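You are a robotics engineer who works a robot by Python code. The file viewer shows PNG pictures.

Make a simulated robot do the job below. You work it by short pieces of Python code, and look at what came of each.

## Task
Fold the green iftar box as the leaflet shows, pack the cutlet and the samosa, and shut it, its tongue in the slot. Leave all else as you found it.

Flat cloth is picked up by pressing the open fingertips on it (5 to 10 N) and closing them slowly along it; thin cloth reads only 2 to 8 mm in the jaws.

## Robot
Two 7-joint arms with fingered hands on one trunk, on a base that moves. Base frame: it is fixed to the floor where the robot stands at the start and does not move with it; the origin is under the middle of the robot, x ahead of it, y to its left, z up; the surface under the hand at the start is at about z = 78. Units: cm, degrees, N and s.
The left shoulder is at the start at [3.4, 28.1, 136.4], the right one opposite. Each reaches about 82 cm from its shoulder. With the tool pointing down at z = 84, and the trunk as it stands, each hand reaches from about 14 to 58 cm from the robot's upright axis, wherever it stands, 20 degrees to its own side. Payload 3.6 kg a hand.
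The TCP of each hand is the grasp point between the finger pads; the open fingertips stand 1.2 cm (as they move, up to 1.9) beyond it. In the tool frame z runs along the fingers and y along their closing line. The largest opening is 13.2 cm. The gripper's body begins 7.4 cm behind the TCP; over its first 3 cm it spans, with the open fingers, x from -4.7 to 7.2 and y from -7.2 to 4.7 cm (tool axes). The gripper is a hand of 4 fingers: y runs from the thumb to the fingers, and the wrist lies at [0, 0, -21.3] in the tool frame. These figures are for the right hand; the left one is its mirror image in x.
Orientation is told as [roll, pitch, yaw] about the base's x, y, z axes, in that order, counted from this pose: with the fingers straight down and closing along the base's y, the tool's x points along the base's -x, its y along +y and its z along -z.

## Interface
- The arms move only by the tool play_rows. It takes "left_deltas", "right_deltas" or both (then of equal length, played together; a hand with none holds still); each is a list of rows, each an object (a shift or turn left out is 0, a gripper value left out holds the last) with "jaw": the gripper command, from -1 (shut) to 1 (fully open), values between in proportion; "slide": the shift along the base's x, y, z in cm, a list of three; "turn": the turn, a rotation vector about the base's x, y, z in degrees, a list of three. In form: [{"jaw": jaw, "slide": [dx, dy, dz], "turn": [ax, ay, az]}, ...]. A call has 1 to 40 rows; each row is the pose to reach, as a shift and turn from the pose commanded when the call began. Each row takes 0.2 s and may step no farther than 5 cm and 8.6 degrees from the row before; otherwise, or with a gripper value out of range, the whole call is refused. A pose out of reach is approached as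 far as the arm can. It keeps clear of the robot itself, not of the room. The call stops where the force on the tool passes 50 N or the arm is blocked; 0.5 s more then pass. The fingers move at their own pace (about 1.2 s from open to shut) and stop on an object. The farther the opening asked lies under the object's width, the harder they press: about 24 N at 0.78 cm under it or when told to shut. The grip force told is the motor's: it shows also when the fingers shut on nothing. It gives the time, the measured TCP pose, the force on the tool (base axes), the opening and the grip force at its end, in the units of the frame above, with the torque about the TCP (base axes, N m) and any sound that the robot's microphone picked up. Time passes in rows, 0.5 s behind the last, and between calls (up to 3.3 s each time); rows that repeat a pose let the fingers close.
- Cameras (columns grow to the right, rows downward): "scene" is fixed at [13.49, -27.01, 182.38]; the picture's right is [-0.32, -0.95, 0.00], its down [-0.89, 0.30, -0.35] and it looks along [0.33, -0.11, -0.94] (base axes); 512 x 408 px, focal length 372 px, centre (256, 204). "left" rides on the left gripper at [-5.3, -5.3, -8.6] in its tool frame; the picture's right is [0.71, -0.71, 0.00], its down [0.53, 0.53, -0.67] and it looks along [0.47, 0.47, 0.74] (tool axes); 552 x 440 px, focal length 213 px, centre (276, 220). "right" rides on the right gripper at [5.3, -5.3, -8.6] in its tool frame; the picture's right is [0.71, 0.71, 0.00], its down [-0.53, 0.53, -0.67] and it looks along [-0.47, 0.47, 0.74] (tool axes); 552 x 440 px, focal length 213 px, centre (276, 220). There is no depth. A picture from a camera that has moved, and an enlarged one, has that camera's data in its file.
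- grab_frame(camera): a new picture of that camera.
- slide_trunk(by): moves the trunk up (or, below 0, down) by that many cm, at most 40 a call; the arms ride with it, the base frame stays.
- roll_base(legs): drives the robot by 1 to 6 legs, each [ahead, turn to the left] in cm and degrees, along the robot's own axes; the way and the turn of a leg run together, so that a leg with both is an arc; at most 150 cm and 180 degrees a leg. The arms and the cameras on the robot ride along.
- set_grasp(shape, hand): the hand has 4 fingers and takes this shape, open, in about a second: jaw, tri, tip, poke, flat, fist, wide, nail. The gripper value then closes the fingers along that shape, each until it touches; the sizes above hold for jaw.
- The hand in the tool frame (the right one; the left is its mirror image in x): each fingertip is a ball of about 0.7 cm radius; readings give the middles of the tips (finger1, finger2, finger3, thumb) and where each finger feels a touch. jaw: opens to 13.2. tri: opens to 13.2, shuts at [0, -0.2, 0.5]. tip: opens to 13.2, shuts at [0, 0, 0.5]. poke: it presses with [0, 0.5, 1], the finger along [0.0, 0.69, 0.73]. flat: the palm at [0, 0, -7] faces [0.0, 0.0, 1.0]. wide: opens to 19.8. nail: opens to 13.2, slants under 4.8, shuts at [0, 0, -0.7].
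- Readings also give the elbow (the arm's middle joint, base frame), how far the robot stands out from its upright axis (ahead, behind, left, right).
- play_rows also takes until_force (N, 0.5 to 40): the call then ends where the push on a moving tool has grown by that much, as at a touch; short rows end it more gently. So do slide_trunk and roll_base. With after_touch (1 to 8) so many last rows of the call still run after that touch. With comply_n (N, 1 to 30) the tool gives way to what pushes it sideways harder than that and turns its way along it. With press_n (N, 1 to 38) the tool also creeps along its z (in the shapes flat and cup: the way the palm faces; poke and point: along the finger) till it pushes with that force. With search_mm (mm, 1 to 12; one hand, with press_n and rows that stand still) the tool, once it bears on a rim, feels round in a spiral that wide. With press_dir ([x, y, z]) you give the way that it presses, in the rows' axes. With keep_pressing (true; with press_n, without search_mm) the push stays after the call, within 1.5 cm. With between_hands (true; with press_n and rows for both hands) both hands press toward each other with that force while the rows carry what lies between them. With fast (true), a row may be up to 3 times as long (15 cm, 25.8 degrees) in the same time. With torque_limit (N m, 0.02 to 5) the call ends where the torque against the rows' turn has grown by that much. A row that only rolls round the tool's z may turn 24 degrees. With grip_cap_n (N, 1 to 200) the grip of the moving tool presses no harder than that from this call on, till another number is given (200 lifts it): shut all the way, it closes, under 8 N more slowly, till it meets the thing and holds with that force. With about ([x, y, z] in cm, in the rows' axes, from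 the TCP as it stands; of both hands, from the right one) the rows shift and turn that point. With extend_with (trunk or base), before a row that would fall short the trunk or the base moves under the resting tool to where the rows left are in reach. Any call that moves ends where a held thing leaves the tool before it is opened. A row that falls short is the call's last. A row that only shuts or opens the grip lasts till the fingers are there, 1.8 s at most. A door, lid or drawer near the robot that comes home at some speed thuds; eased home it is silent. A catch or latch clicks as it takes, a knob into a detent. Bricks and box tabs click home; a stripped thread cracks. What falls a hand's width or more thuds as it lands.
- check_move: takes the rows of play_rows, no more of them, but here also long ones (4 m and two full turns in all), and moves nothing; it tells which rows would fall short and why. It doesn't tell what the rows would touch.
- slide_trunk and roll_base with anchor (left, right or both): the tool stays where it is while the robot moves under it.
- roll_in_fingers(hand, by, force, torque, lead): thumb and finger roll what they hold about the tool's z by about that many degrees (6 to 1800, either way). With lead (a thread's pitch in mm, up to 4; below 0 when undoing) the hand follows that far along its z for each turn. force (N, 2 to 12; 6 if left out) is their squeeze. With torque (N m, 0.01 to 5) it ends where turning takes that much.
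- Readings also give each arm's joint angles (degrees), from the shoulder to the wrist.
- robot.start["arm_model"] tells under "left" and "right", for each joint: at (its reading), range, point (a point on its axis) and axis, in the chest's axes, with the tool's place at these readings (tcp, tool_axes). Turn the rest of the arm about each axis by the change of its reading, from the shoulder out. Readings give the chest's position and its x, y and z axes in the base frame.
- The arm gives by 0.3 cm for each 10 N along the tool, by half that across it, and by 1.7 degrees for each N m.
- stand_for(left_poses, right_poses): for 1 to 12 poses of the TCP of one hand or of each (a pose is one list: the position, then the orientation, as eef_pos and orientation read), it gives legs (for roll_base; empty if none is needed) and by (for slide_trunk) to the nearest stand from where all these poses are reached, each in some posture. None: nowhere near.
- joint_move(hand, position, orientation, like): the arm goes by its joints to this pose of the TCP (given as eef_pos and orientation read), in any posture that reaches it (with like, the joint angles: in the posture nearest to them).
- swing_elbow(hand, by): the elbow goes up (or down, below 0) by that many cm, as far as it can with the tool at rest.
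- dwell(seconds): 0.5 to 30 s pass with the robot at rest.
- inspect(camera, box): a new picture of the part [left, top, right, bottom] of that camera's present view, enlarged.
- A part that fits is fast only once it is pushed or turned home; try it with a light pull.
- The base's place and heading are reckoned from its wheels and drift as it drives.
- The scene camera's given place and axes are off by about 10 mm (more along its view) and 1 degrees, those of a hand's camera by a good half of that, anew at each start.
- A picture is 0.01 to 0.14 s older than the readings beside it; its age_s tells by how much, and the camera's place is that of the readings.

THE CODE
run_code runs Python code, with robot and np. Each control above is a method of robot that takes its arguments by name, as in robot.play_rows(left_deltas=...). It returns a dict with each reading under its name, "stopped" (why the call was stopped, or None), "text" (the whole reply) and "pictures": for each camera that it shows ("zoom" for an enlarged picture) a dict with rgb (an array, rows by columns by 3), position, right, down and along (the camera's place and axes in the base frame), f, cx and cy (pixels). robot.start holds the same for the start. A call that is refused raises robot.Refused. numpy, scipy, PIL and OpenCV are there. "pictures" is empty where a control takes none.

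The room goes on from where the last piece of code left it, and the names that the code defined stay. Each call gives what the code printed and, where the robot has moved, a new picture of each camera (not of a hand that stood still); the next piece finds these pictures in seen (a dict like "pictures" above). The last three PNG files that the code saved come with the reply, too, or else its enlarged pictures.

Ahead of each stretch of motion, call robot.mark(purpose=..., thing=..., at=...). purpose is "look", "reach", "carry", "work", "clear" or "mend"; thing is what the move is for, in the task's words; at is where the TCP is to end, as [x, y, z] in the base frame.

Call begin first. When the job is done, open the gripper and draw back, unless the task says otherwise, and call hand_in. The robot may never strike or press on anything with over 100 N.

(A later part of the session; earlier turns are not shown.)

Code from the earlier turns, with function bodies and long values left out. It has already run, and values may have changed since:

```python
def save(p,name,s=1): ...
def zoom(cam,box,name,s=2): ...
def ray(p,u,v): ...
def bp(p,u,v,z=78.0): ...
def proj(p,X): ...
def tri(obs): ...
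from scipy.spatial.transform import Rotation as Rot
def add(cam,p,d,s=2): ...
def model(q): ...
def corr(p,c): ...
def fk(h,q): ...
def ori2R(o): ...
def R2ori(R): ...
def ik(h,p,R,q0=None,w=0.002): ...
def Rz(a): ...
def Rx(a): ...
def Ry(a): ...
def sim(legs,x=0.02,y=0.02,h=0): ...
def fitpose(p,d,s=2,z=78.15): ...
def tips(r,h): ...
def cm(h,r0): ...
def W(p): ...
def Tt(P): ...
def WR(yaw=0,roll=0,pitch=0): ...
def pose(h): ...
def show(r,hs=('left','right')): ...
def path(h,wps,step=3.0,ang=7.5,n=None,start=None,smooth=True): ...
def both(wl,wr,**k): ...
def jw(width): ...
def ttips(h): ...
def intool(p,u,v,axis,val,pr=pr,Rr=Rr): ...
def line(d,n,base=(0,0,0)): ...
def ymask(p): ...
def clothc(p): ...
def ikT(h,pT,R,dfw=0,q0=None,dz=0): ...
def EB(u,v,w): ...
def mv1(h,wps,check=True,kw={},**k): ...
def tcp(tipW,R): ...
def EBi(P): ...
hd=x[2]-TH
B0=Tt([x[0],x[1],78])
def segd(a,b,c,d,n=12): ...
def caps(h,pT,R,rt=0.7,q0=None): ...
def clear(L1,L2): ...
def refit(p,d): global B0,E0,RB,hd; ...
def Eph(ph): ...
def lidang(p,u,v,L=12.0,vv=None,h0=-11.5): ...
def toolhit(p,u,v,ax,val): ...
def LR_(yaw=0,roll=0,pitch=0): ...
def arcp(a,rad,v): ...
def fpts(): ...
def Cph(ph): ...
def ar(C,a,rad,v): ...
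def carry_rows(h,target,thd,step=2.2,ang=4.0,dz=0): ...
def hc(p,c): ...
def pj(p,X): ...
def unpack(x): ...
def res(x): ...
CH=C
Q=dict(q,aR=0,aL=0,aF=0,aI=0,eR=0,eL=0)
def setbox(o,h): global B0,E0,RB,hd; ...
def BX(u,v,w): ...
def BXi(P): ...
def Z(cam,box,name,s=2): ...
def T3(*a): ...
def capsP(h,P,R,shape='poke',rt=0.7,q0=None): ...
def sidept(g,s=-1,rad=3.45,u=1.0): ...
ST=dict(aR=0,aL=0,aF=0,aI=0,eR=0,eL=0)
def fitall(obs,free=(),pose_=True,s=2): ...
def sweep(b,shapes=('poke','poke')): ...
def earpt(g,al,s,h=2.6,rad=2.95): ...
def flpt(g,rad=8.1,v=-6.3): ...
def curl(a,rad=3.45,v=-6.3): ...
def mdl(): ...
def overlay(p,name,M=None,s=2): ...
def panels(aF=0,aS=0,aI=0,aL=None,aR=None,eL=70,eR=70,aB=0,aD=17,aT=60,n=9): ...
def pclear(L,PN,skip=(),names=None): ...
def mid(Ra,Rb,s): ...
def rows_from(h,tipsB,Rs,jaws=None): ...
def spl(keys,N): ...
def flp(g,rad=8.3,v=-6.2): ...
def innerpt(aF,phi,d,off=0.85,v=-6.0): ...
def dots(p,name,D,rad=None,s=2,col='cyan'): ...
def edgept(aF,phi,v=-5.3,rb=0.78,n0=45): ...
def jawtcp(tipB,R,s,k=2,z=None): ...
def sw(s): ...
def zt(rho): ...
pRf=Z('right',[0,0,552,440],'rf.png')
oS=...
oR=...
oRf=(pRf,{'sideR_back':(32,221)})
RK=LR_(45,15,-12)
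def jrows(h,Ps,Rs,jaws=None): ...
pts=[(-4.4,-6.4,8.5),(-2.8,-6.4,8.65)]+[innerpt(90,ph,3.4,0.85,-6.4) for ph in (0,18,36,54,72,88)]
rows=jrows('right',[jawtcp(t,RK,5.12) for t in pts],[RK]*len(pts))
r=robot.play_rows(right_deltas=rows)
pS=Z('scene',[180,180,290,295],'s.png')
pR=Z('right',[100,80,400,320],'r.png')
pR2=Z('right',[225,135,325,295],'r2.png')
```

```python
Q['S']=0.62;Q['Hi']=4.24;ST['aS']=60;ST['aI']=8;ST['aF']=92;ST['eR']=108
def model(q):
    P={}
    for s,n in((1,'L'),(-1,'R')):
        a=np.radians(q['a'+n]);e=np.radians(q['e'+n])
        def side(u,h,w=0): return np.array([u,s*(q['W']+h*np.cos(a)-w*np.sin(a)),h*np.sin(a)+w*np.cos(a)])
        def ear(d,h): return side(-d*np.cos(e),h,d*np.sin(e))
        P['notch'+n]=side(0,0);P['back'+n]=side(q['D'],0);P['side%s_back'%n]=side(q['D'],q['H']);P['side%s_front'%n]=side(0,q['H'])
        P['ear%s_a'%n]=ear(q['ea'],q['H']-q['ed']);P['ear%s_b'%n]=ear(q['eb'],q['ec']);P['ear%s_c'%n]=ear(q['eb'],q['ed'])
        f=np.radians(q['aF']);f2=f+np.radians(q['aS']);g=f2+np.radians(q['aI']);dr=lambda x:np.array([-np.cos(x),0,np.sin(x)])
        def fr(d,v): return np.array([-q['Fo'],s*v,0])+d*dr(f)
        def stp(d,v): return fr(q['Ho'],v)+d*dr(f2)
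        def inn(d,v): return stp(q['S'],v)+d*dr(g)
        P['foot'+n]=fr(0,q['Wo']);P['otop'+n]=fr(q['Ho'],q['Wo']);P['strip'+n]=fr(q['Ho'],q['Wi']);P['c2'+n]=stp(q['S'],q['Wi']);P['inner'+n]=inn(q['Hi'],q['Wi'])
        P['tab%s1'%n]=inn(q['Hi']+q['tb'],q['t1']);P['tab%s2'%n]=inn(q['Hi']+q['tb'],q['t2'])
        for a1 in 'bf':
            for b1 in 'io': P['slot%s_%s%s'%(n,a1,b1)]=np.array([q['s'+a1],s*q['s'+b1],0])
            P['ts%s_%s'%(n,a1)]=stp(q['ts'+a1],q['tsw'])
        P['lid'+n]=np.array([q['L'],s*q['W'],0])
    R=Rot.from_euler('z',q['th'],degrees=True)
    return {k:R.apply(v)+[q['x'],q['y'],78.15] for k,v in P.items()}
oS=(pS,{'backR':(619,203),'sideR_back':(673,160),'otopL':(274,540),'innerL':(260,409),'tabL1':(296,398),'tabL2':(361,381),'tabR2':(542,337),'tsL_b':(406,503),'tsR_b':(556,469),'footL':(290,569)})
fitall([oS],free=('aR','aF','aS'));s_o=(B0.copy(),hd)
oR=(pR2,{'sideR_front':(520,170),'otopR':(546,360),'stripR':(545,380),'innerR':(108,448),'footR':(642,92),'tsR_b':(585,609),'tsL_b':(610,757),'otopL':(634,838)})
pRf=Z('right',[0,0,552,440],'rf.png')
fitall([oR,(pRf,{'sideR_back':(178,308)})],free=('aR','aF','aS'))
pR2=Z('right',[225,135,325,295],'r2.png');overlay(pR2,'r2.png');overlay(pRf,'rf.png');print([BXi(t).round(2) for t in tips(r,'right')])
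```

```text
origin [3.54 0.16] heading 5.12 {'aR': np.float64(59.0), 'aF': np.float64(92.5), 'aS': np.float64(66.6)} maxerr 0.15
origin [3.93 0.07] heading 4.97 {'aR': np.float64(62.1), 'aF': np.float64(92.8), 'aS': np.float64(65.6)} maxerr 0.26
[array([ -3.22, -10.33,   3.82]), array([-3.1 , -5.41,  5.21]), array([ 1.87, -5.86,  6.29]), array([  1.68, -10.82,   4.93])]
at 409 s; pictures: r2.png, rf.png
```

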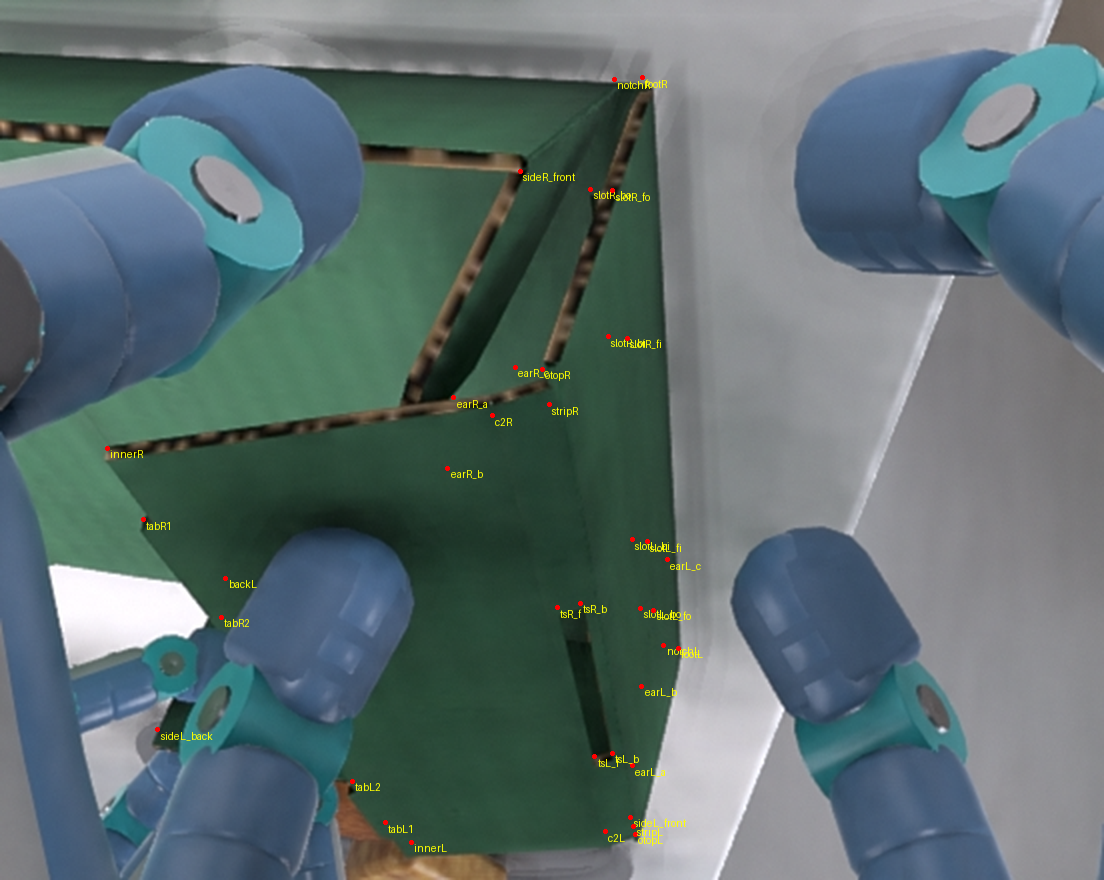

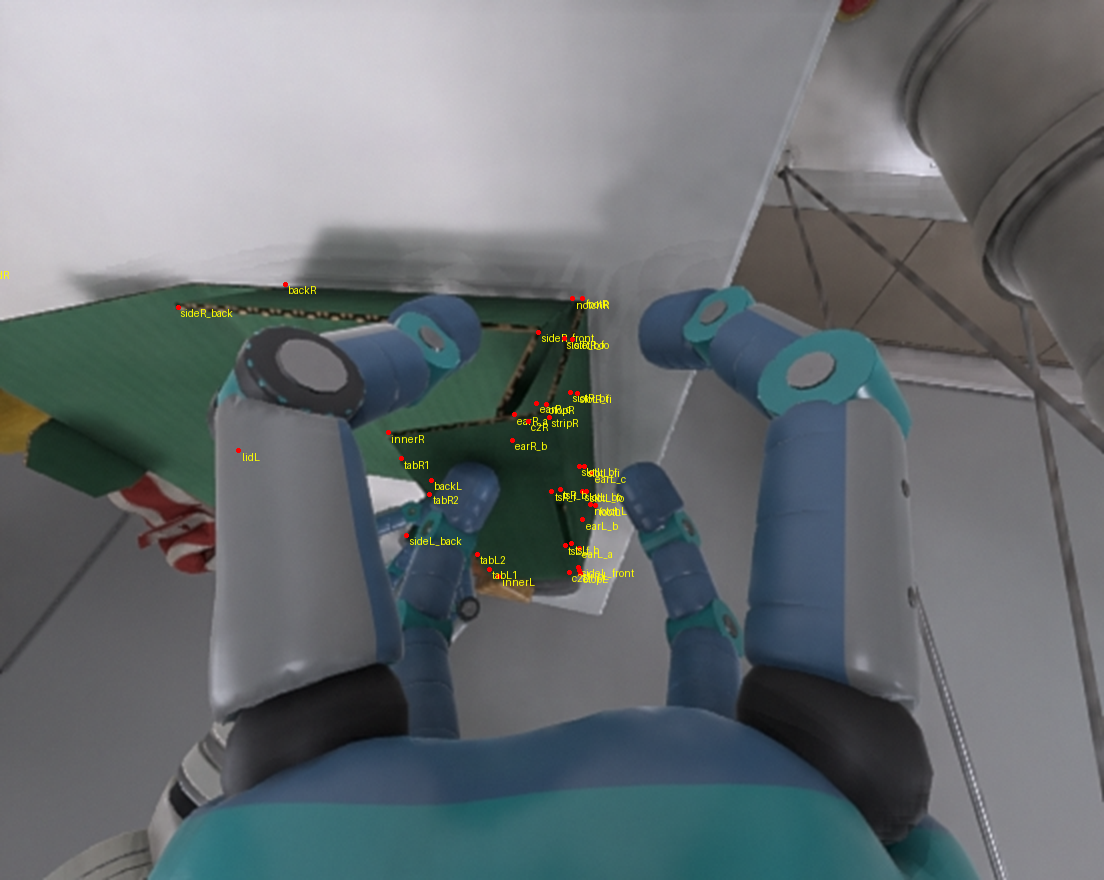

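```python
pr,Rr=pose('right');t0=BXi(tips(r,'right')[2]);print(t0)
plan=[((2.1,-6.2,6.35),19,5.3),((2.35,-6.6,6.4),24,5.6),((2.6,-6.8,6.4),29,5.6),((2.7,-6.7,6.35),33,5.6),((2.7,-6.0,6.3),33,5.6),((2.7,-5.2,6.25),33,5.6),((2.7,-4.6,6.2),33,5.6)]
Rs=[mid(Rr,LR_(45,ro,-12),min(1,(i+1)/2)) if i<1 else LR_(45,ro,-12) for i,(t,ro,s) in enumerate(plan)]
Ps=[jawtcp(t,R,s) for (t,ro,s),R in zip(plan,Rs)]
def jtips(P,R,s): rho=s/np.sqrt(2);return np.array([BXi(P+R@[d[0]*rho,d[1]*rho,0.5]) for d in((1,0),(0,1),(-1,0),(0,-1))]).round(1)
for P,R,p_ in zip(Ps,Rs,plan): print(jtips(P,R,p_[2]).tolist())
rows=jrows('right',Ps,Rs,[jw(sw(p_[2])) for p_ in plan])
print(robot.check_move(right_deltas=rows)['text'][:200])
```

```text
[ 1.87 -5.86  6.29]
[[-3.0, -11.0, 3.7], [-3.1, -5.9, 5.2], [2.1, -6.2, 6.3], [2.2, -11.3, 4.8]]
[[-2.7, -11.7, 3.0], [-3.1, -6.6, 5.2], [2.4, -6.6, 6.4], [2.8, -11.7, 4.2]]
[[-2.3, -11.7, 2.6], [-2.9, -6.8, 5.2], [2.6, -6.8, 6.4], [3.2, -11.7, 3.7]]
[[-2.1, -11.4, 2.2], [-2.8, -6.7, 5.2], [2.7, -6.7, 6.3], [3.3, -11.4, 3.4]]
[[-2.1, -10.7, 2.2], [-2.8, -6.0, 5.1], [2.7, -6.0, 6.3], [3.3, -10.7, 3.3]]
[[-2.1, -9.9, 2.1], [-2.8, -5.2, 5.1], [2.7, -5.2, 6.2], [3.3, -9.9, 3.3]]
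[[-2.1, -9.3, 2.1], [-2.8, -4.6, 5.0], [2.7, -4.6, 6.2], [3.3, -9.3, 3.2]]
every row is in reach
right fingertips at the last pose, as now bent (base frame): [[37.7, -37.6, 79.9], [37.5, -33.3, 82.6], [42.5, -33.7, 83.7], [42.7, -38.1, 81.0]]
at 409 s; pictures: scene
```

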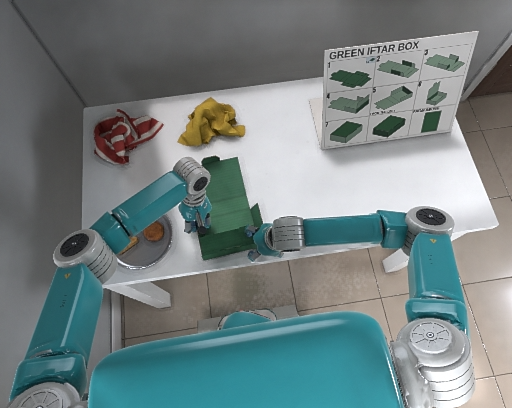

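```python
plan=[((2.1,-6.1,6.4),19,5.3),((2.35,-6.35,6.5),24,5.6),((2.6,-6.55,6.5),29,5.6),((2.7,-6.55,6.45),33,5.6),((2.7,-6.0,6.4),33,5.6),((2.7,-5.2,6.35),33,5.6),((2.7,-4.6,6.3),33,5.6)]
Ps=[jawtcp(t,R,s) for (t,ro,s),R in zip(plan,Rs)]
rows=jrows('right',Ps,Rs,[jw(sw(p_[2])) for p_ in plan])
robot.mark(purpose='work',thing='right side wall of the box',at=[float(x) for x in Ps[-1]])
r=robot.play_rows(right_deltas=rows);show(r);print([BXi(t).round(2) for t in tips(r,'right')])
pS=Z('scene',[180,180,290,295],'s.png');pRf=Z('right',[0,0,552,440],'rf.png');pR=Z('right',[190,130,360,300],'r.png')
```

```text
t 410.7 stopped: None
  left T [12.05  8.63  3.03] ori [-16.1, -3.9, -135.3] F [0.12 0.43 0.  ] w 1.79 g 24.0 q [ 61.  16. -66.  63.  70. -95.  19.]
  right T [ 4.62 -6.92  4.37] ori [15.3, -31.5, 38.7] F [-0.76 -0.85  1.8 ] w 6.53 g 0.0 q [ 42.  43. -69. 112.  54. -50. -69.]
  > left_touch: [[-0.3, -0.04, 0.45], [0.09, 0.4, 0.53], [0.66, 0.26, 0.38], [-0.33, -0.75, 0.12]]
  > right_touch: [-, -, [-3.97, -0.44, 1.21], [-0.46, -3.66, 0.86]]
  > right joints allow a turn about the tool's z of: [270.0, -250.0]
[array([-2.17, -9.  ,  1.87]), array([-2.76, -4.5 ,  4.87]), array([ 2.67, -4.37,  6.11]), array([ 3.26, -9.14,  3.07])]
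at 411 s; pictures: scene, right, s.png, rf.png, r.png
```

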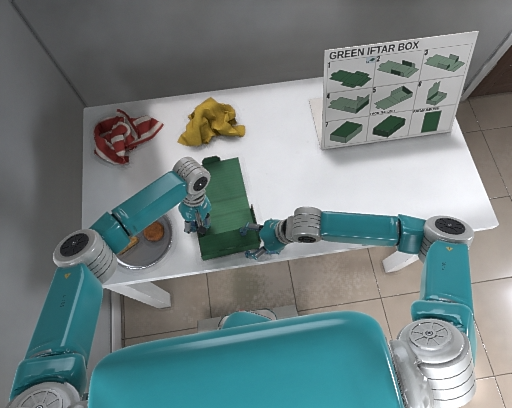

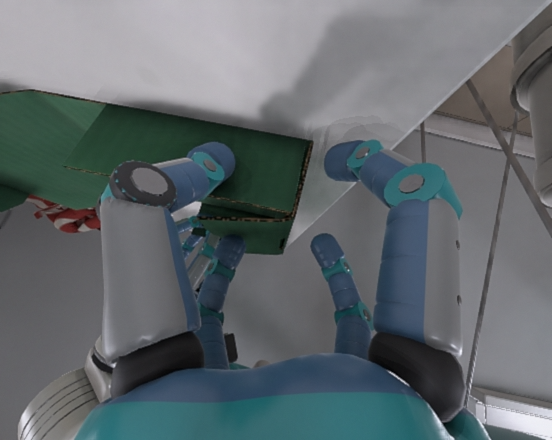

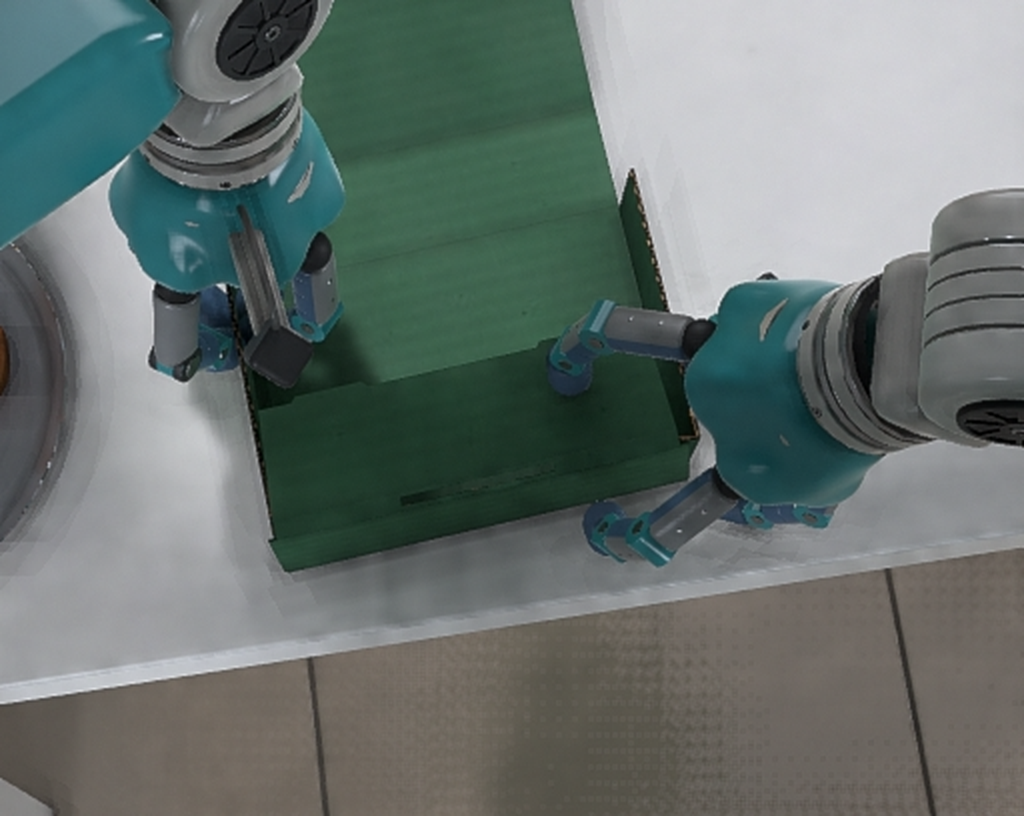

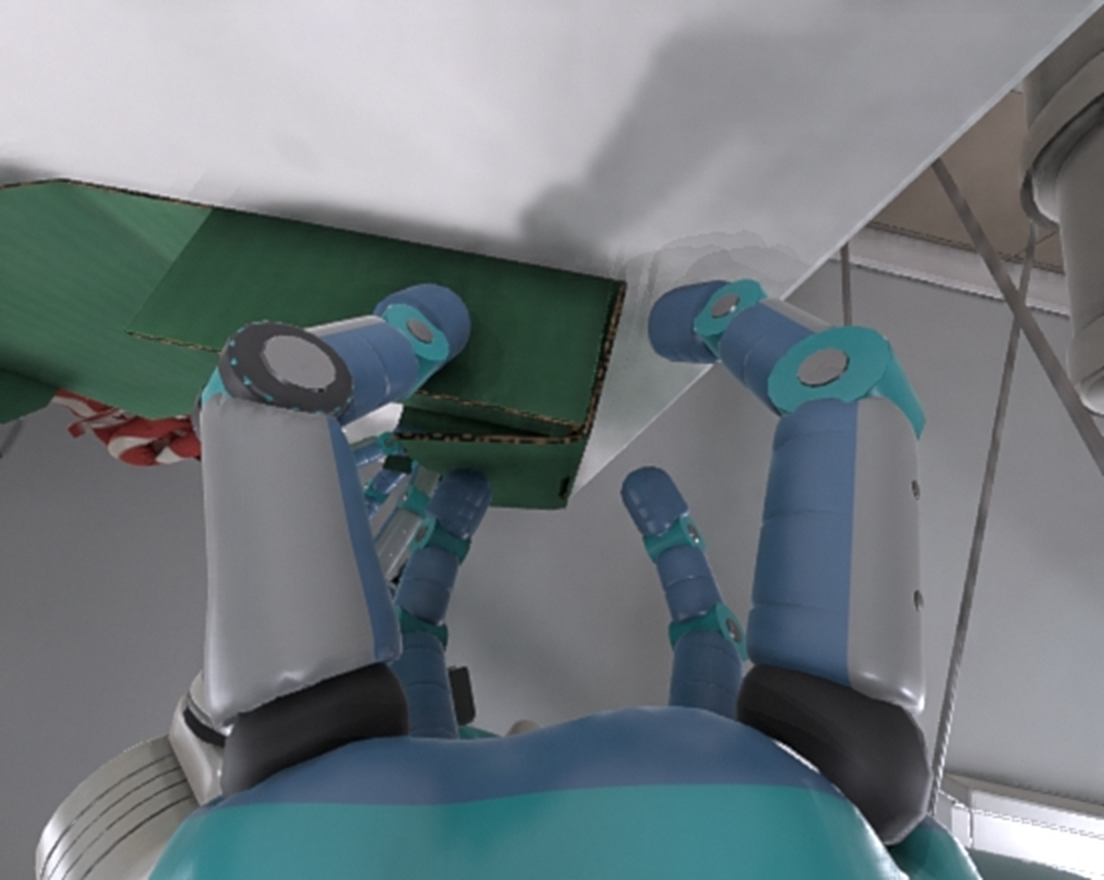

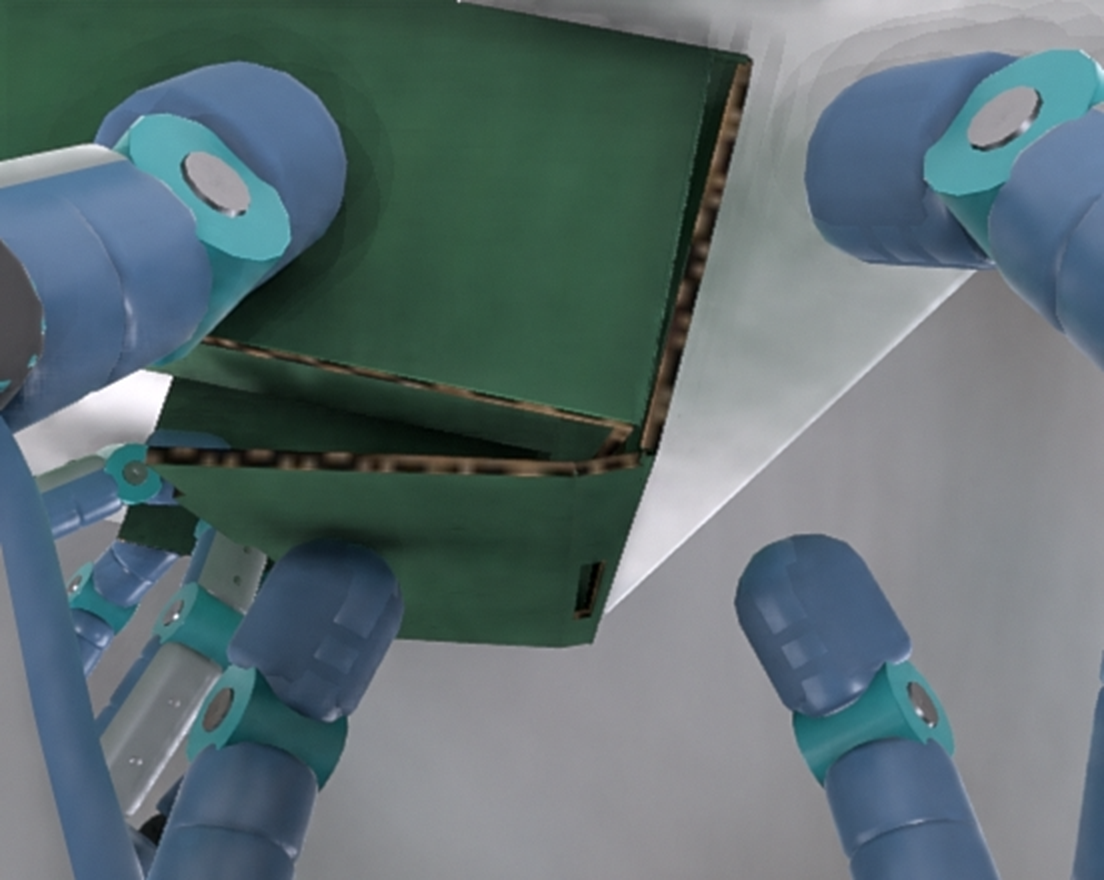

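```python
ST.update(aR=87,aI=15,aS=62,eR=95)
fitall([(pR,{'sideR_front':(633,428),'otopR':(641,450),'innerR':(148,452),'c2R':(578,463),'footR':(738,62),'notchR':(708,54),'otopL':(590,640)}),(pRf,{'sideR_back':(128,332),'backR':(211,207)})],free=('aR','aF','aS','aI'))
print([BXi(t).round(2) for t in tips(r,'right')])
M=mdl();print({k:BXi(M[k]).round(2) for k in('tabR1','c2R','innerR','otopR')})
pR=Z('right',[270,195,310,240],'r.png')
```

```text
origin [3.67 0.2 ] heading 4.08 {'aR': np.float64(84.2), 'aF': np.float64(91.9), 'aS': np.float64(83.6), 'aI': np.float64(-6.0)} maxerr 0.15
[array([-1.78, -9.19,  1.87]), array([-2.44, -4.69,  4.87]), array([ 2.99, -4.48,  6.11]), array([ 3.64, -9.24,  3.07])]
{'tabR1': array([ 4.81, -6.18,  5.54]), 'c2R': array([ 0.42, -7.68,  4.73]), 'innerR': array([ 4.59, -7.68,  5.5 ]), 'otopR': array([-0.2 , -8.29,  4.68])}
at 411 s; pictures: r.png
```

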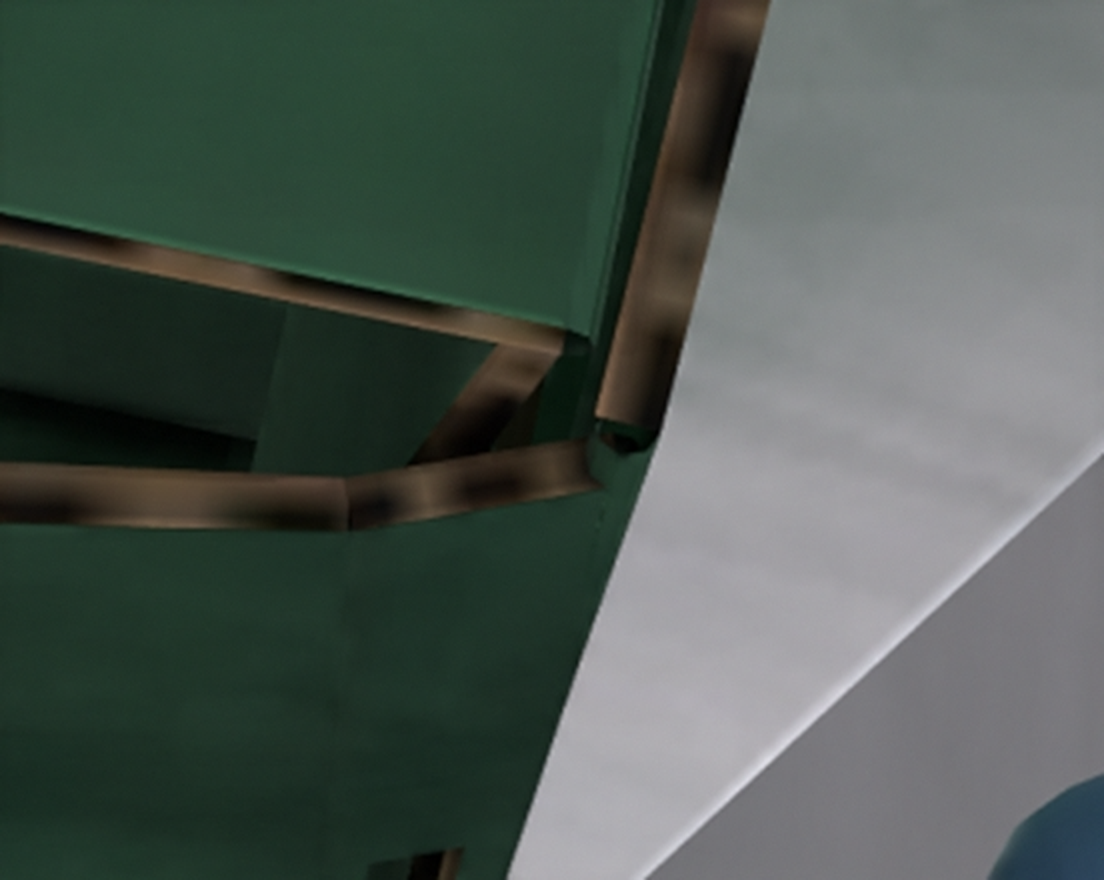

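```python
pr,Rr=pose('right')
#      far-left u,w, roll, pitch, span
tb=[(3.5,5.75,29,-12,5.4),(3.8,5.15,24,-12,5.15),(3.85,4.5,19,-12,5.1),(3.7,3.75,13,-11,5.0),(3.35,2.95,8,-8,4.6),(2.85,2.4,5,-4,4.1),(2.3,2.05,3,0,3.55)]
Rs=[LR_(45,ro,pi_) for u,w,ro,pi_,s in tb]
Ps=[jawtcp((u,-9.05+s*np.cos(np.radians(ro)),w),R,s) for (u,w,ro,pi_,s),R in zip(tb,Rs)]
for P,R,p_ in zip(Ps,Rs,tb): print(jtips(P,R,p_[4]).tolist())
rows=jrows('right',Ps,Rs,[jw(sw(p_[4])) for p_ in tb])
c=robot.check_move(right_deltas=rows)['text'];print(c[:100])
if 'every row' in c:
    robot.mark(purpose='work',thing='inner front wall of the box',at=[float(x) for x in Ps[-1]])
    r=robot.play_rows(right_deltas=rows);show(r);print([BXi(t).round(2) for t in tips(r,'right')])
    pS=Z('scene',[180,180,290,295],'s.png');pL=Z('left',[0,0,552,440],'l.png');pR=Z('right',[150,90,400,290],'r.png')
```

```text
[[-1.2, -9.0, 2.1], [-1.8, -4.3, 4.6], [3.5, -4.3, 5.8], [4.0, -9.0, 3.2]]
[[-0.8, -9.1, 2.0], [-1.2, -4.3, 4.1], [3.8, -4.3, 5.2], [4.2, -9.0, 3.1]]
[[-0.8, -9.0, 1.8], [-1.1, -4.2, 3.4], [3.8, -4.2, 4.5], [4.2, -9.0, 2.9]]
[[-1.0, -9.1, 1.7], [-1.2, -4.2, 2.8], [3.7, -4.2, 3.8], [3.9, -9.1, 2.6]]
[[-1.1, -9.1, 1.7], [-1.2, -4.5, 2.3], [3.3, -4.5, 3.0], [3.4, -9.1, 2.3]]
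[[-1.2, -9.1, 1.8], [-1.2, -5.0, 2.1], [2.9, -5.0, 2.4], [2.9, -9.1, 2.0]]
[[-1.2, -9.0, 1.9], [-1.2, -5.5, 2.0], [2.3, -5.5, 2.0], [2.3, -9.0, 1.9]]
every row is in reach
right fingertips at the last pose, as now bent (base frame): [[37.0, -38.5, 79
t 412.9 stopped: stopped in row 7 (right hand): the held thing left the tool; the commanded pose is now the measured one
  left T [12.09  8.66  2.99] ori [-16.1, -3.9, -135.2] F [2.38 3.69 0.4 ] w 1.81 g 21.6 q [ 60.  16. -66.  63.  70. -95.  19.]
  right T [ 4.79 -7.15  2.24] ori [2.5, -2.0, 38.5] F [-2.23 -3.36  0.9 ] w 3.49 g 12.0 q [ 54.  27. -74.  99.  59. -82. -58.]
  > left_touch: [[-0.34, -0.14, 0.49], [0.09, 0.41, 0.52], [0.59, 0.2, 0.3], [-0.32, -0.79, 0.11]]
  > right_touch: [[1.17, 0.01, 0.19], [-0.29, 1.47, 0.2], [-1.32, 0.36, 0.48], [-0.36, -1.48, 0.25]]
  > right joints allow a turn about the tool's z of: [250.0, -120.0]
  > stopped in row 7 (right hand): the held thing left the tool; the commanded pose is now the measured one
[array([-0.57, -8.6 ,  2.03]), array([-0.73, -6.05,  2.09]), array([ 1.76, -6.28,  2.14]), array([ 1.94, -8.77,  1.94])]
at 413 s; pictures: scene, right, s.png, l.png, r.png
```

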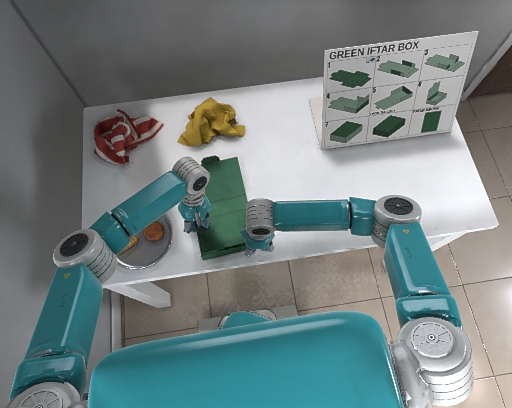

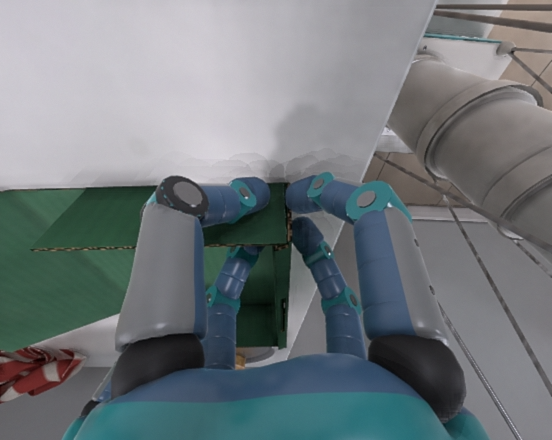

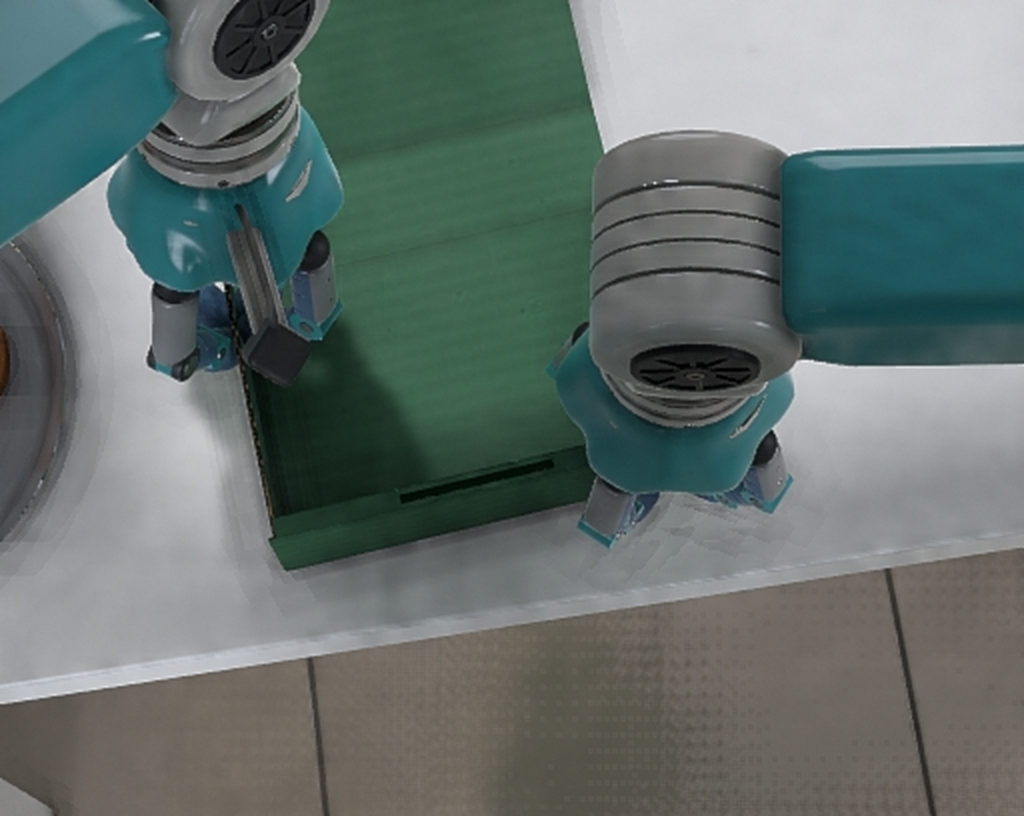

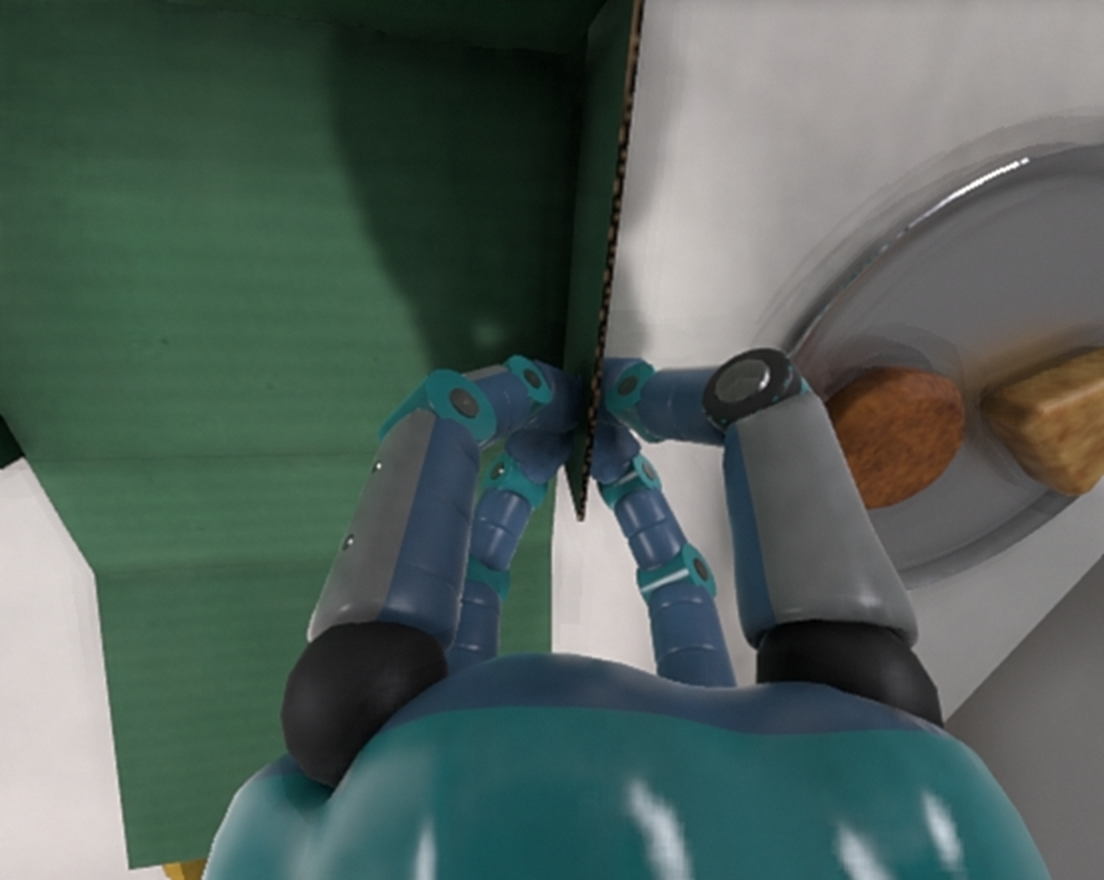

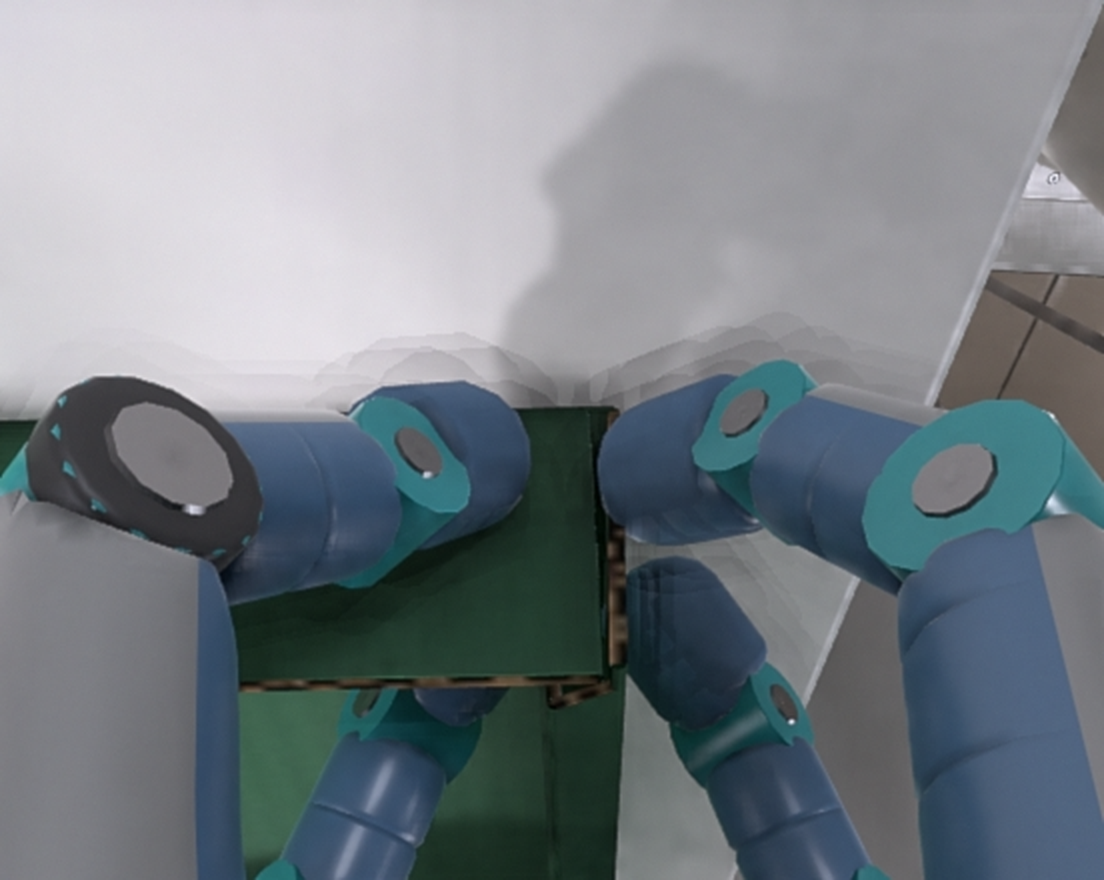

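```python
pL=Z('left',[130,0,330,100],'l.png');pR=Z('right',[255,225,315,275],'r.png');pS=Z('scene',[200,232,260,272],'s.png')
print(r['text'])
```

```text
clock: 412.9
left_eef_pos: [50.05, -21.83, 80.99]
left_orientation: [-16.1, -3.9, -135.2]
left_wrist_force: [3.0, 3.2, 0.4]
left_moment: [-0.09, -0.02, 0.08]
left_width: 1.81
left_gripper_force: 21.6
left_shape: jaw
left_fingertips: [[-0.49, -0.02, 0.02], [-0.01, 0.59, 0.04], [0.85, 0.05, 0.38], [-0.07, -1.07, 0.09]]
left_touch: [[-0.34, -0.14, 0.49], [0.09, 0.41, 0.52], [0.59, 0.2, 0.3], [-0.32, -0.79, 0.11]]
left_joint angles: [60.5, 15.6, -65.5, 62.8, 70.4, -95.3, 19.4]
left_elbow: [40.75, -0.11, 107.14]
right_eef_pos: [40.03, -36.07, 80.24]
right_orientation: [2.5, -2.0, 38.5]
right_wrist_force: [-2.8, -2.9, 0.9]
right_moment: [0.0, 0.01, 0.03]
right_width: 3.49
right_gripper_force: 12.0
right_shape: jaw
right_fingertips: [[1.67, -0.03, 0.15], [-0.02, 1.89, 0.23], [-1.62, -0.03, 0.16], [0.01, -1.92, 0.22]]
right_touch: [[1.17, 0.01, 0.19], [-0.29, 1.47, 0.2], [-1.32, 0.36, 0.48], [-0.36, -1.48, 0.25]]
right_joint angles: [54.2, 26.7, -74.2, 98.6, 58.9, -82.3, -58.0]
right_elbow: [28.41, -63.58, 105.82]
right joints allow a turn about the tool's z of: [250.0, -120.0]
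trunk travel left (down, up): [-48.9, 18.7]
robot x, y, heading: [4.81, -23.74, -9.7]
stands out: [55.4, 25.8, 36.0, 41.0]
chest position: [5.55, -23.62, 121.2]
chest axes: [[0.9856, -0.1686, -0.0129], [0.1686, 0.9857, 0.0], [0.0127, -0.0022, 0.9999]]
stopped in row 7 (right hand): the held thing left the tool; the commanded pose is now the measured one
at 413 s; pictures: l.png, r.png, s.png
```

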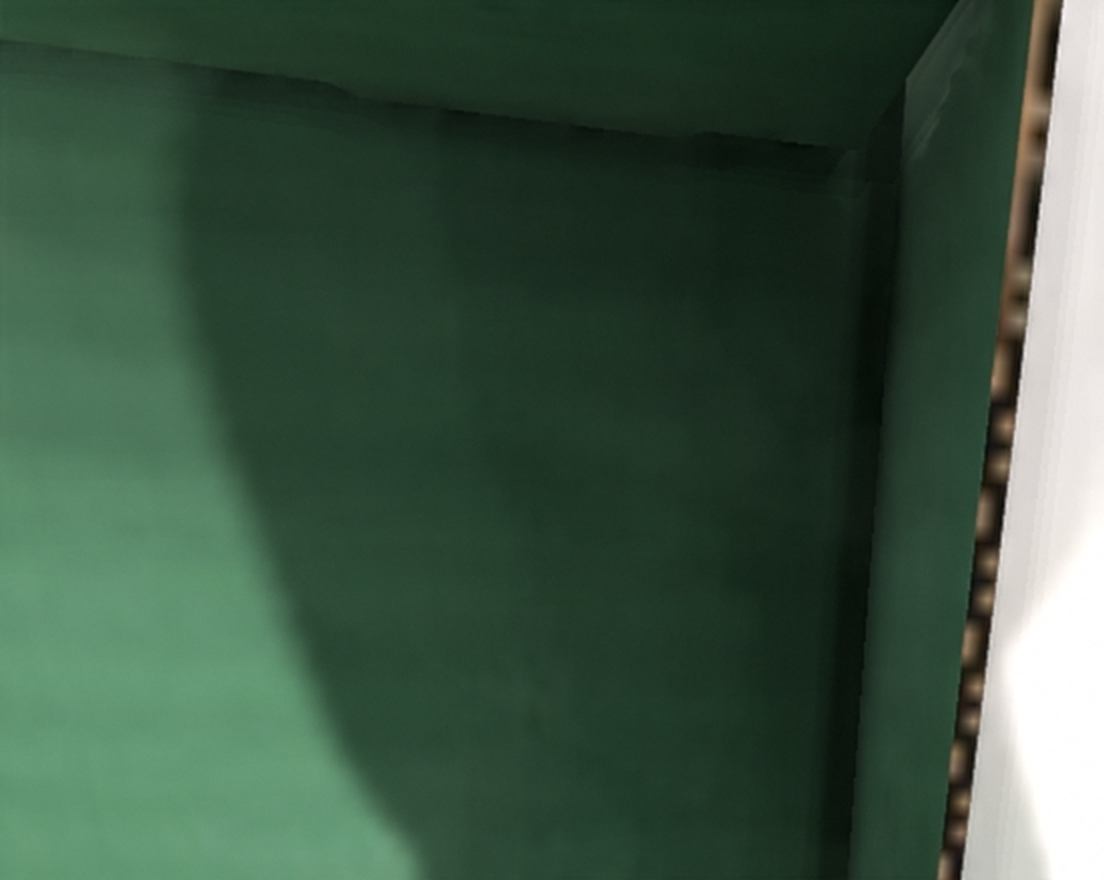

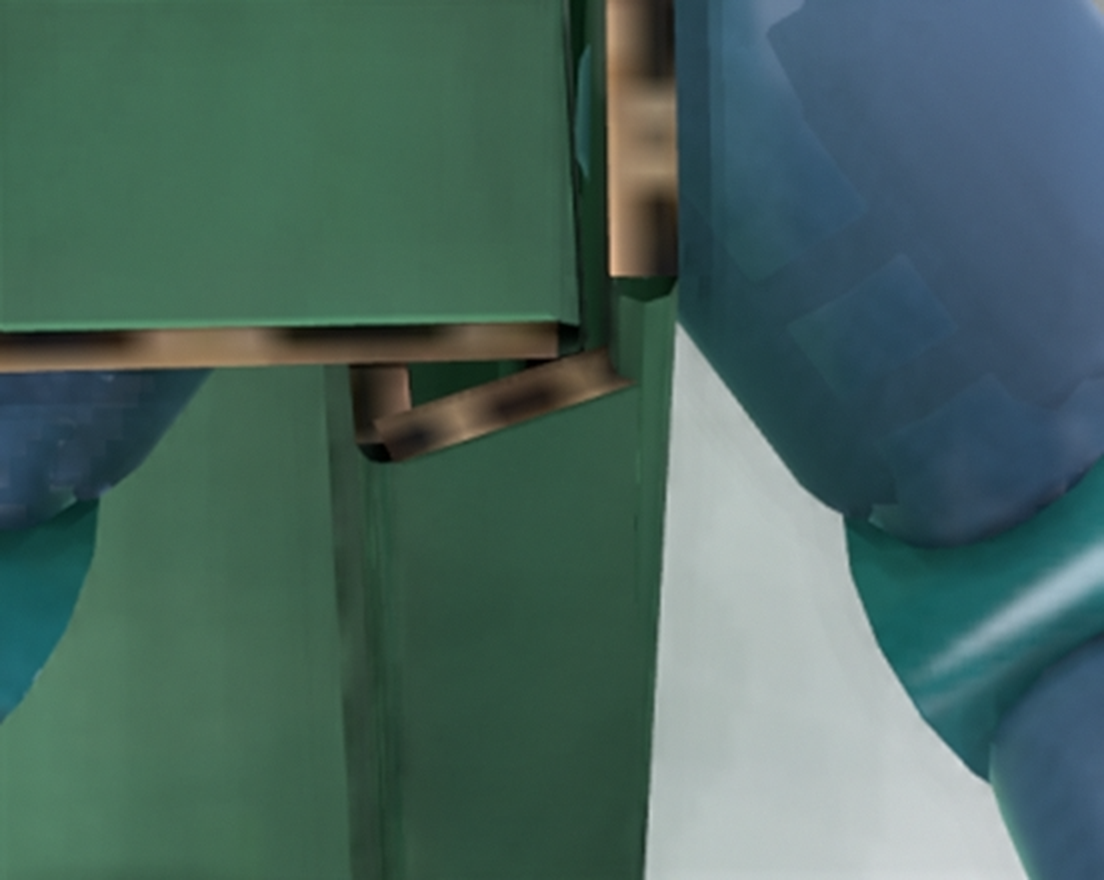

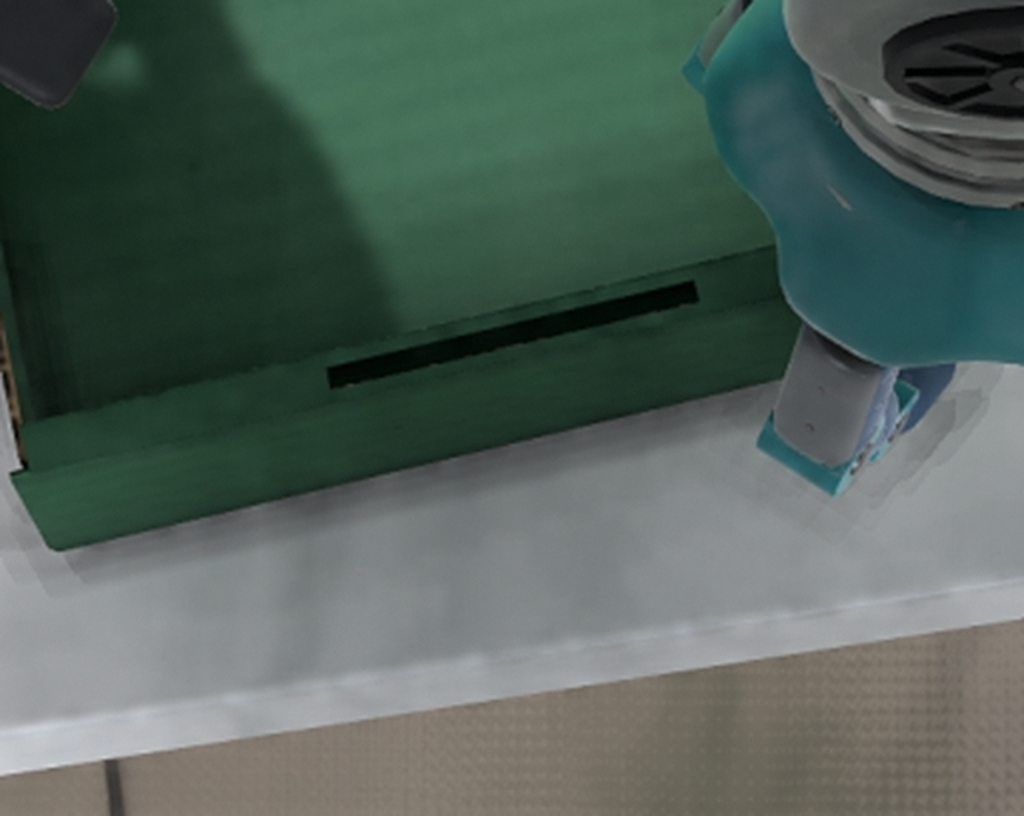

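```python
pRf=Z('right',[0,150,400,400],'rf.png');pLf=Z('left',[0,0,552,440],'lf.png')
ST.update(aR=90,aF=91,aS=68,aI=105)
fitall([(pLf,{'backR':(22,455),'sideL_back':(581,519)}),(pL,{})],free=());print('left cam frame')
def at_plane(p,u,v,axis,val):
    o,d=ray(p,u/2,v/2);o_=BXi(o);d_=BXi(o+d)-o_;return (o_+d_*(val-o_[axis])/d_[axis]).round(2)
for w in (0.15,0.3,0.5): print(w,at_plane(pL,355,97,2,w),at_plane(pL,325,82,2,w+0.2),at_plane(pL,0,40,2,w+0.2),at_plane(pL,860,150,2,w+0.2))
print(BXi(pL['position']))
overlay(pLf,'lf.png')
```

```text
origin [3.59 0.13] heading 4.23 {} maxerr 0.13
left cam frame
0.15 [0.64 3.39 0.15] [0.62 3.19 0.35] [0.65 0.77 0.35] [0.57 7.65 0.35]
0.3 [0.68 3.41 0.3 ] [0.66 3.21 0.5 ] [0.69 0.82 0.5 ] [0.61 7.63 0.5 ]
0.5 [0.73 3.44 0.5 ] [0.71 3.25 0.7 ] [0.74 0.89 0.7 ] [0.66 7.59 0.7 ]
[ 4.06  5.34 13.64]
at 413 s; pictures: rf.png, lf.png
```

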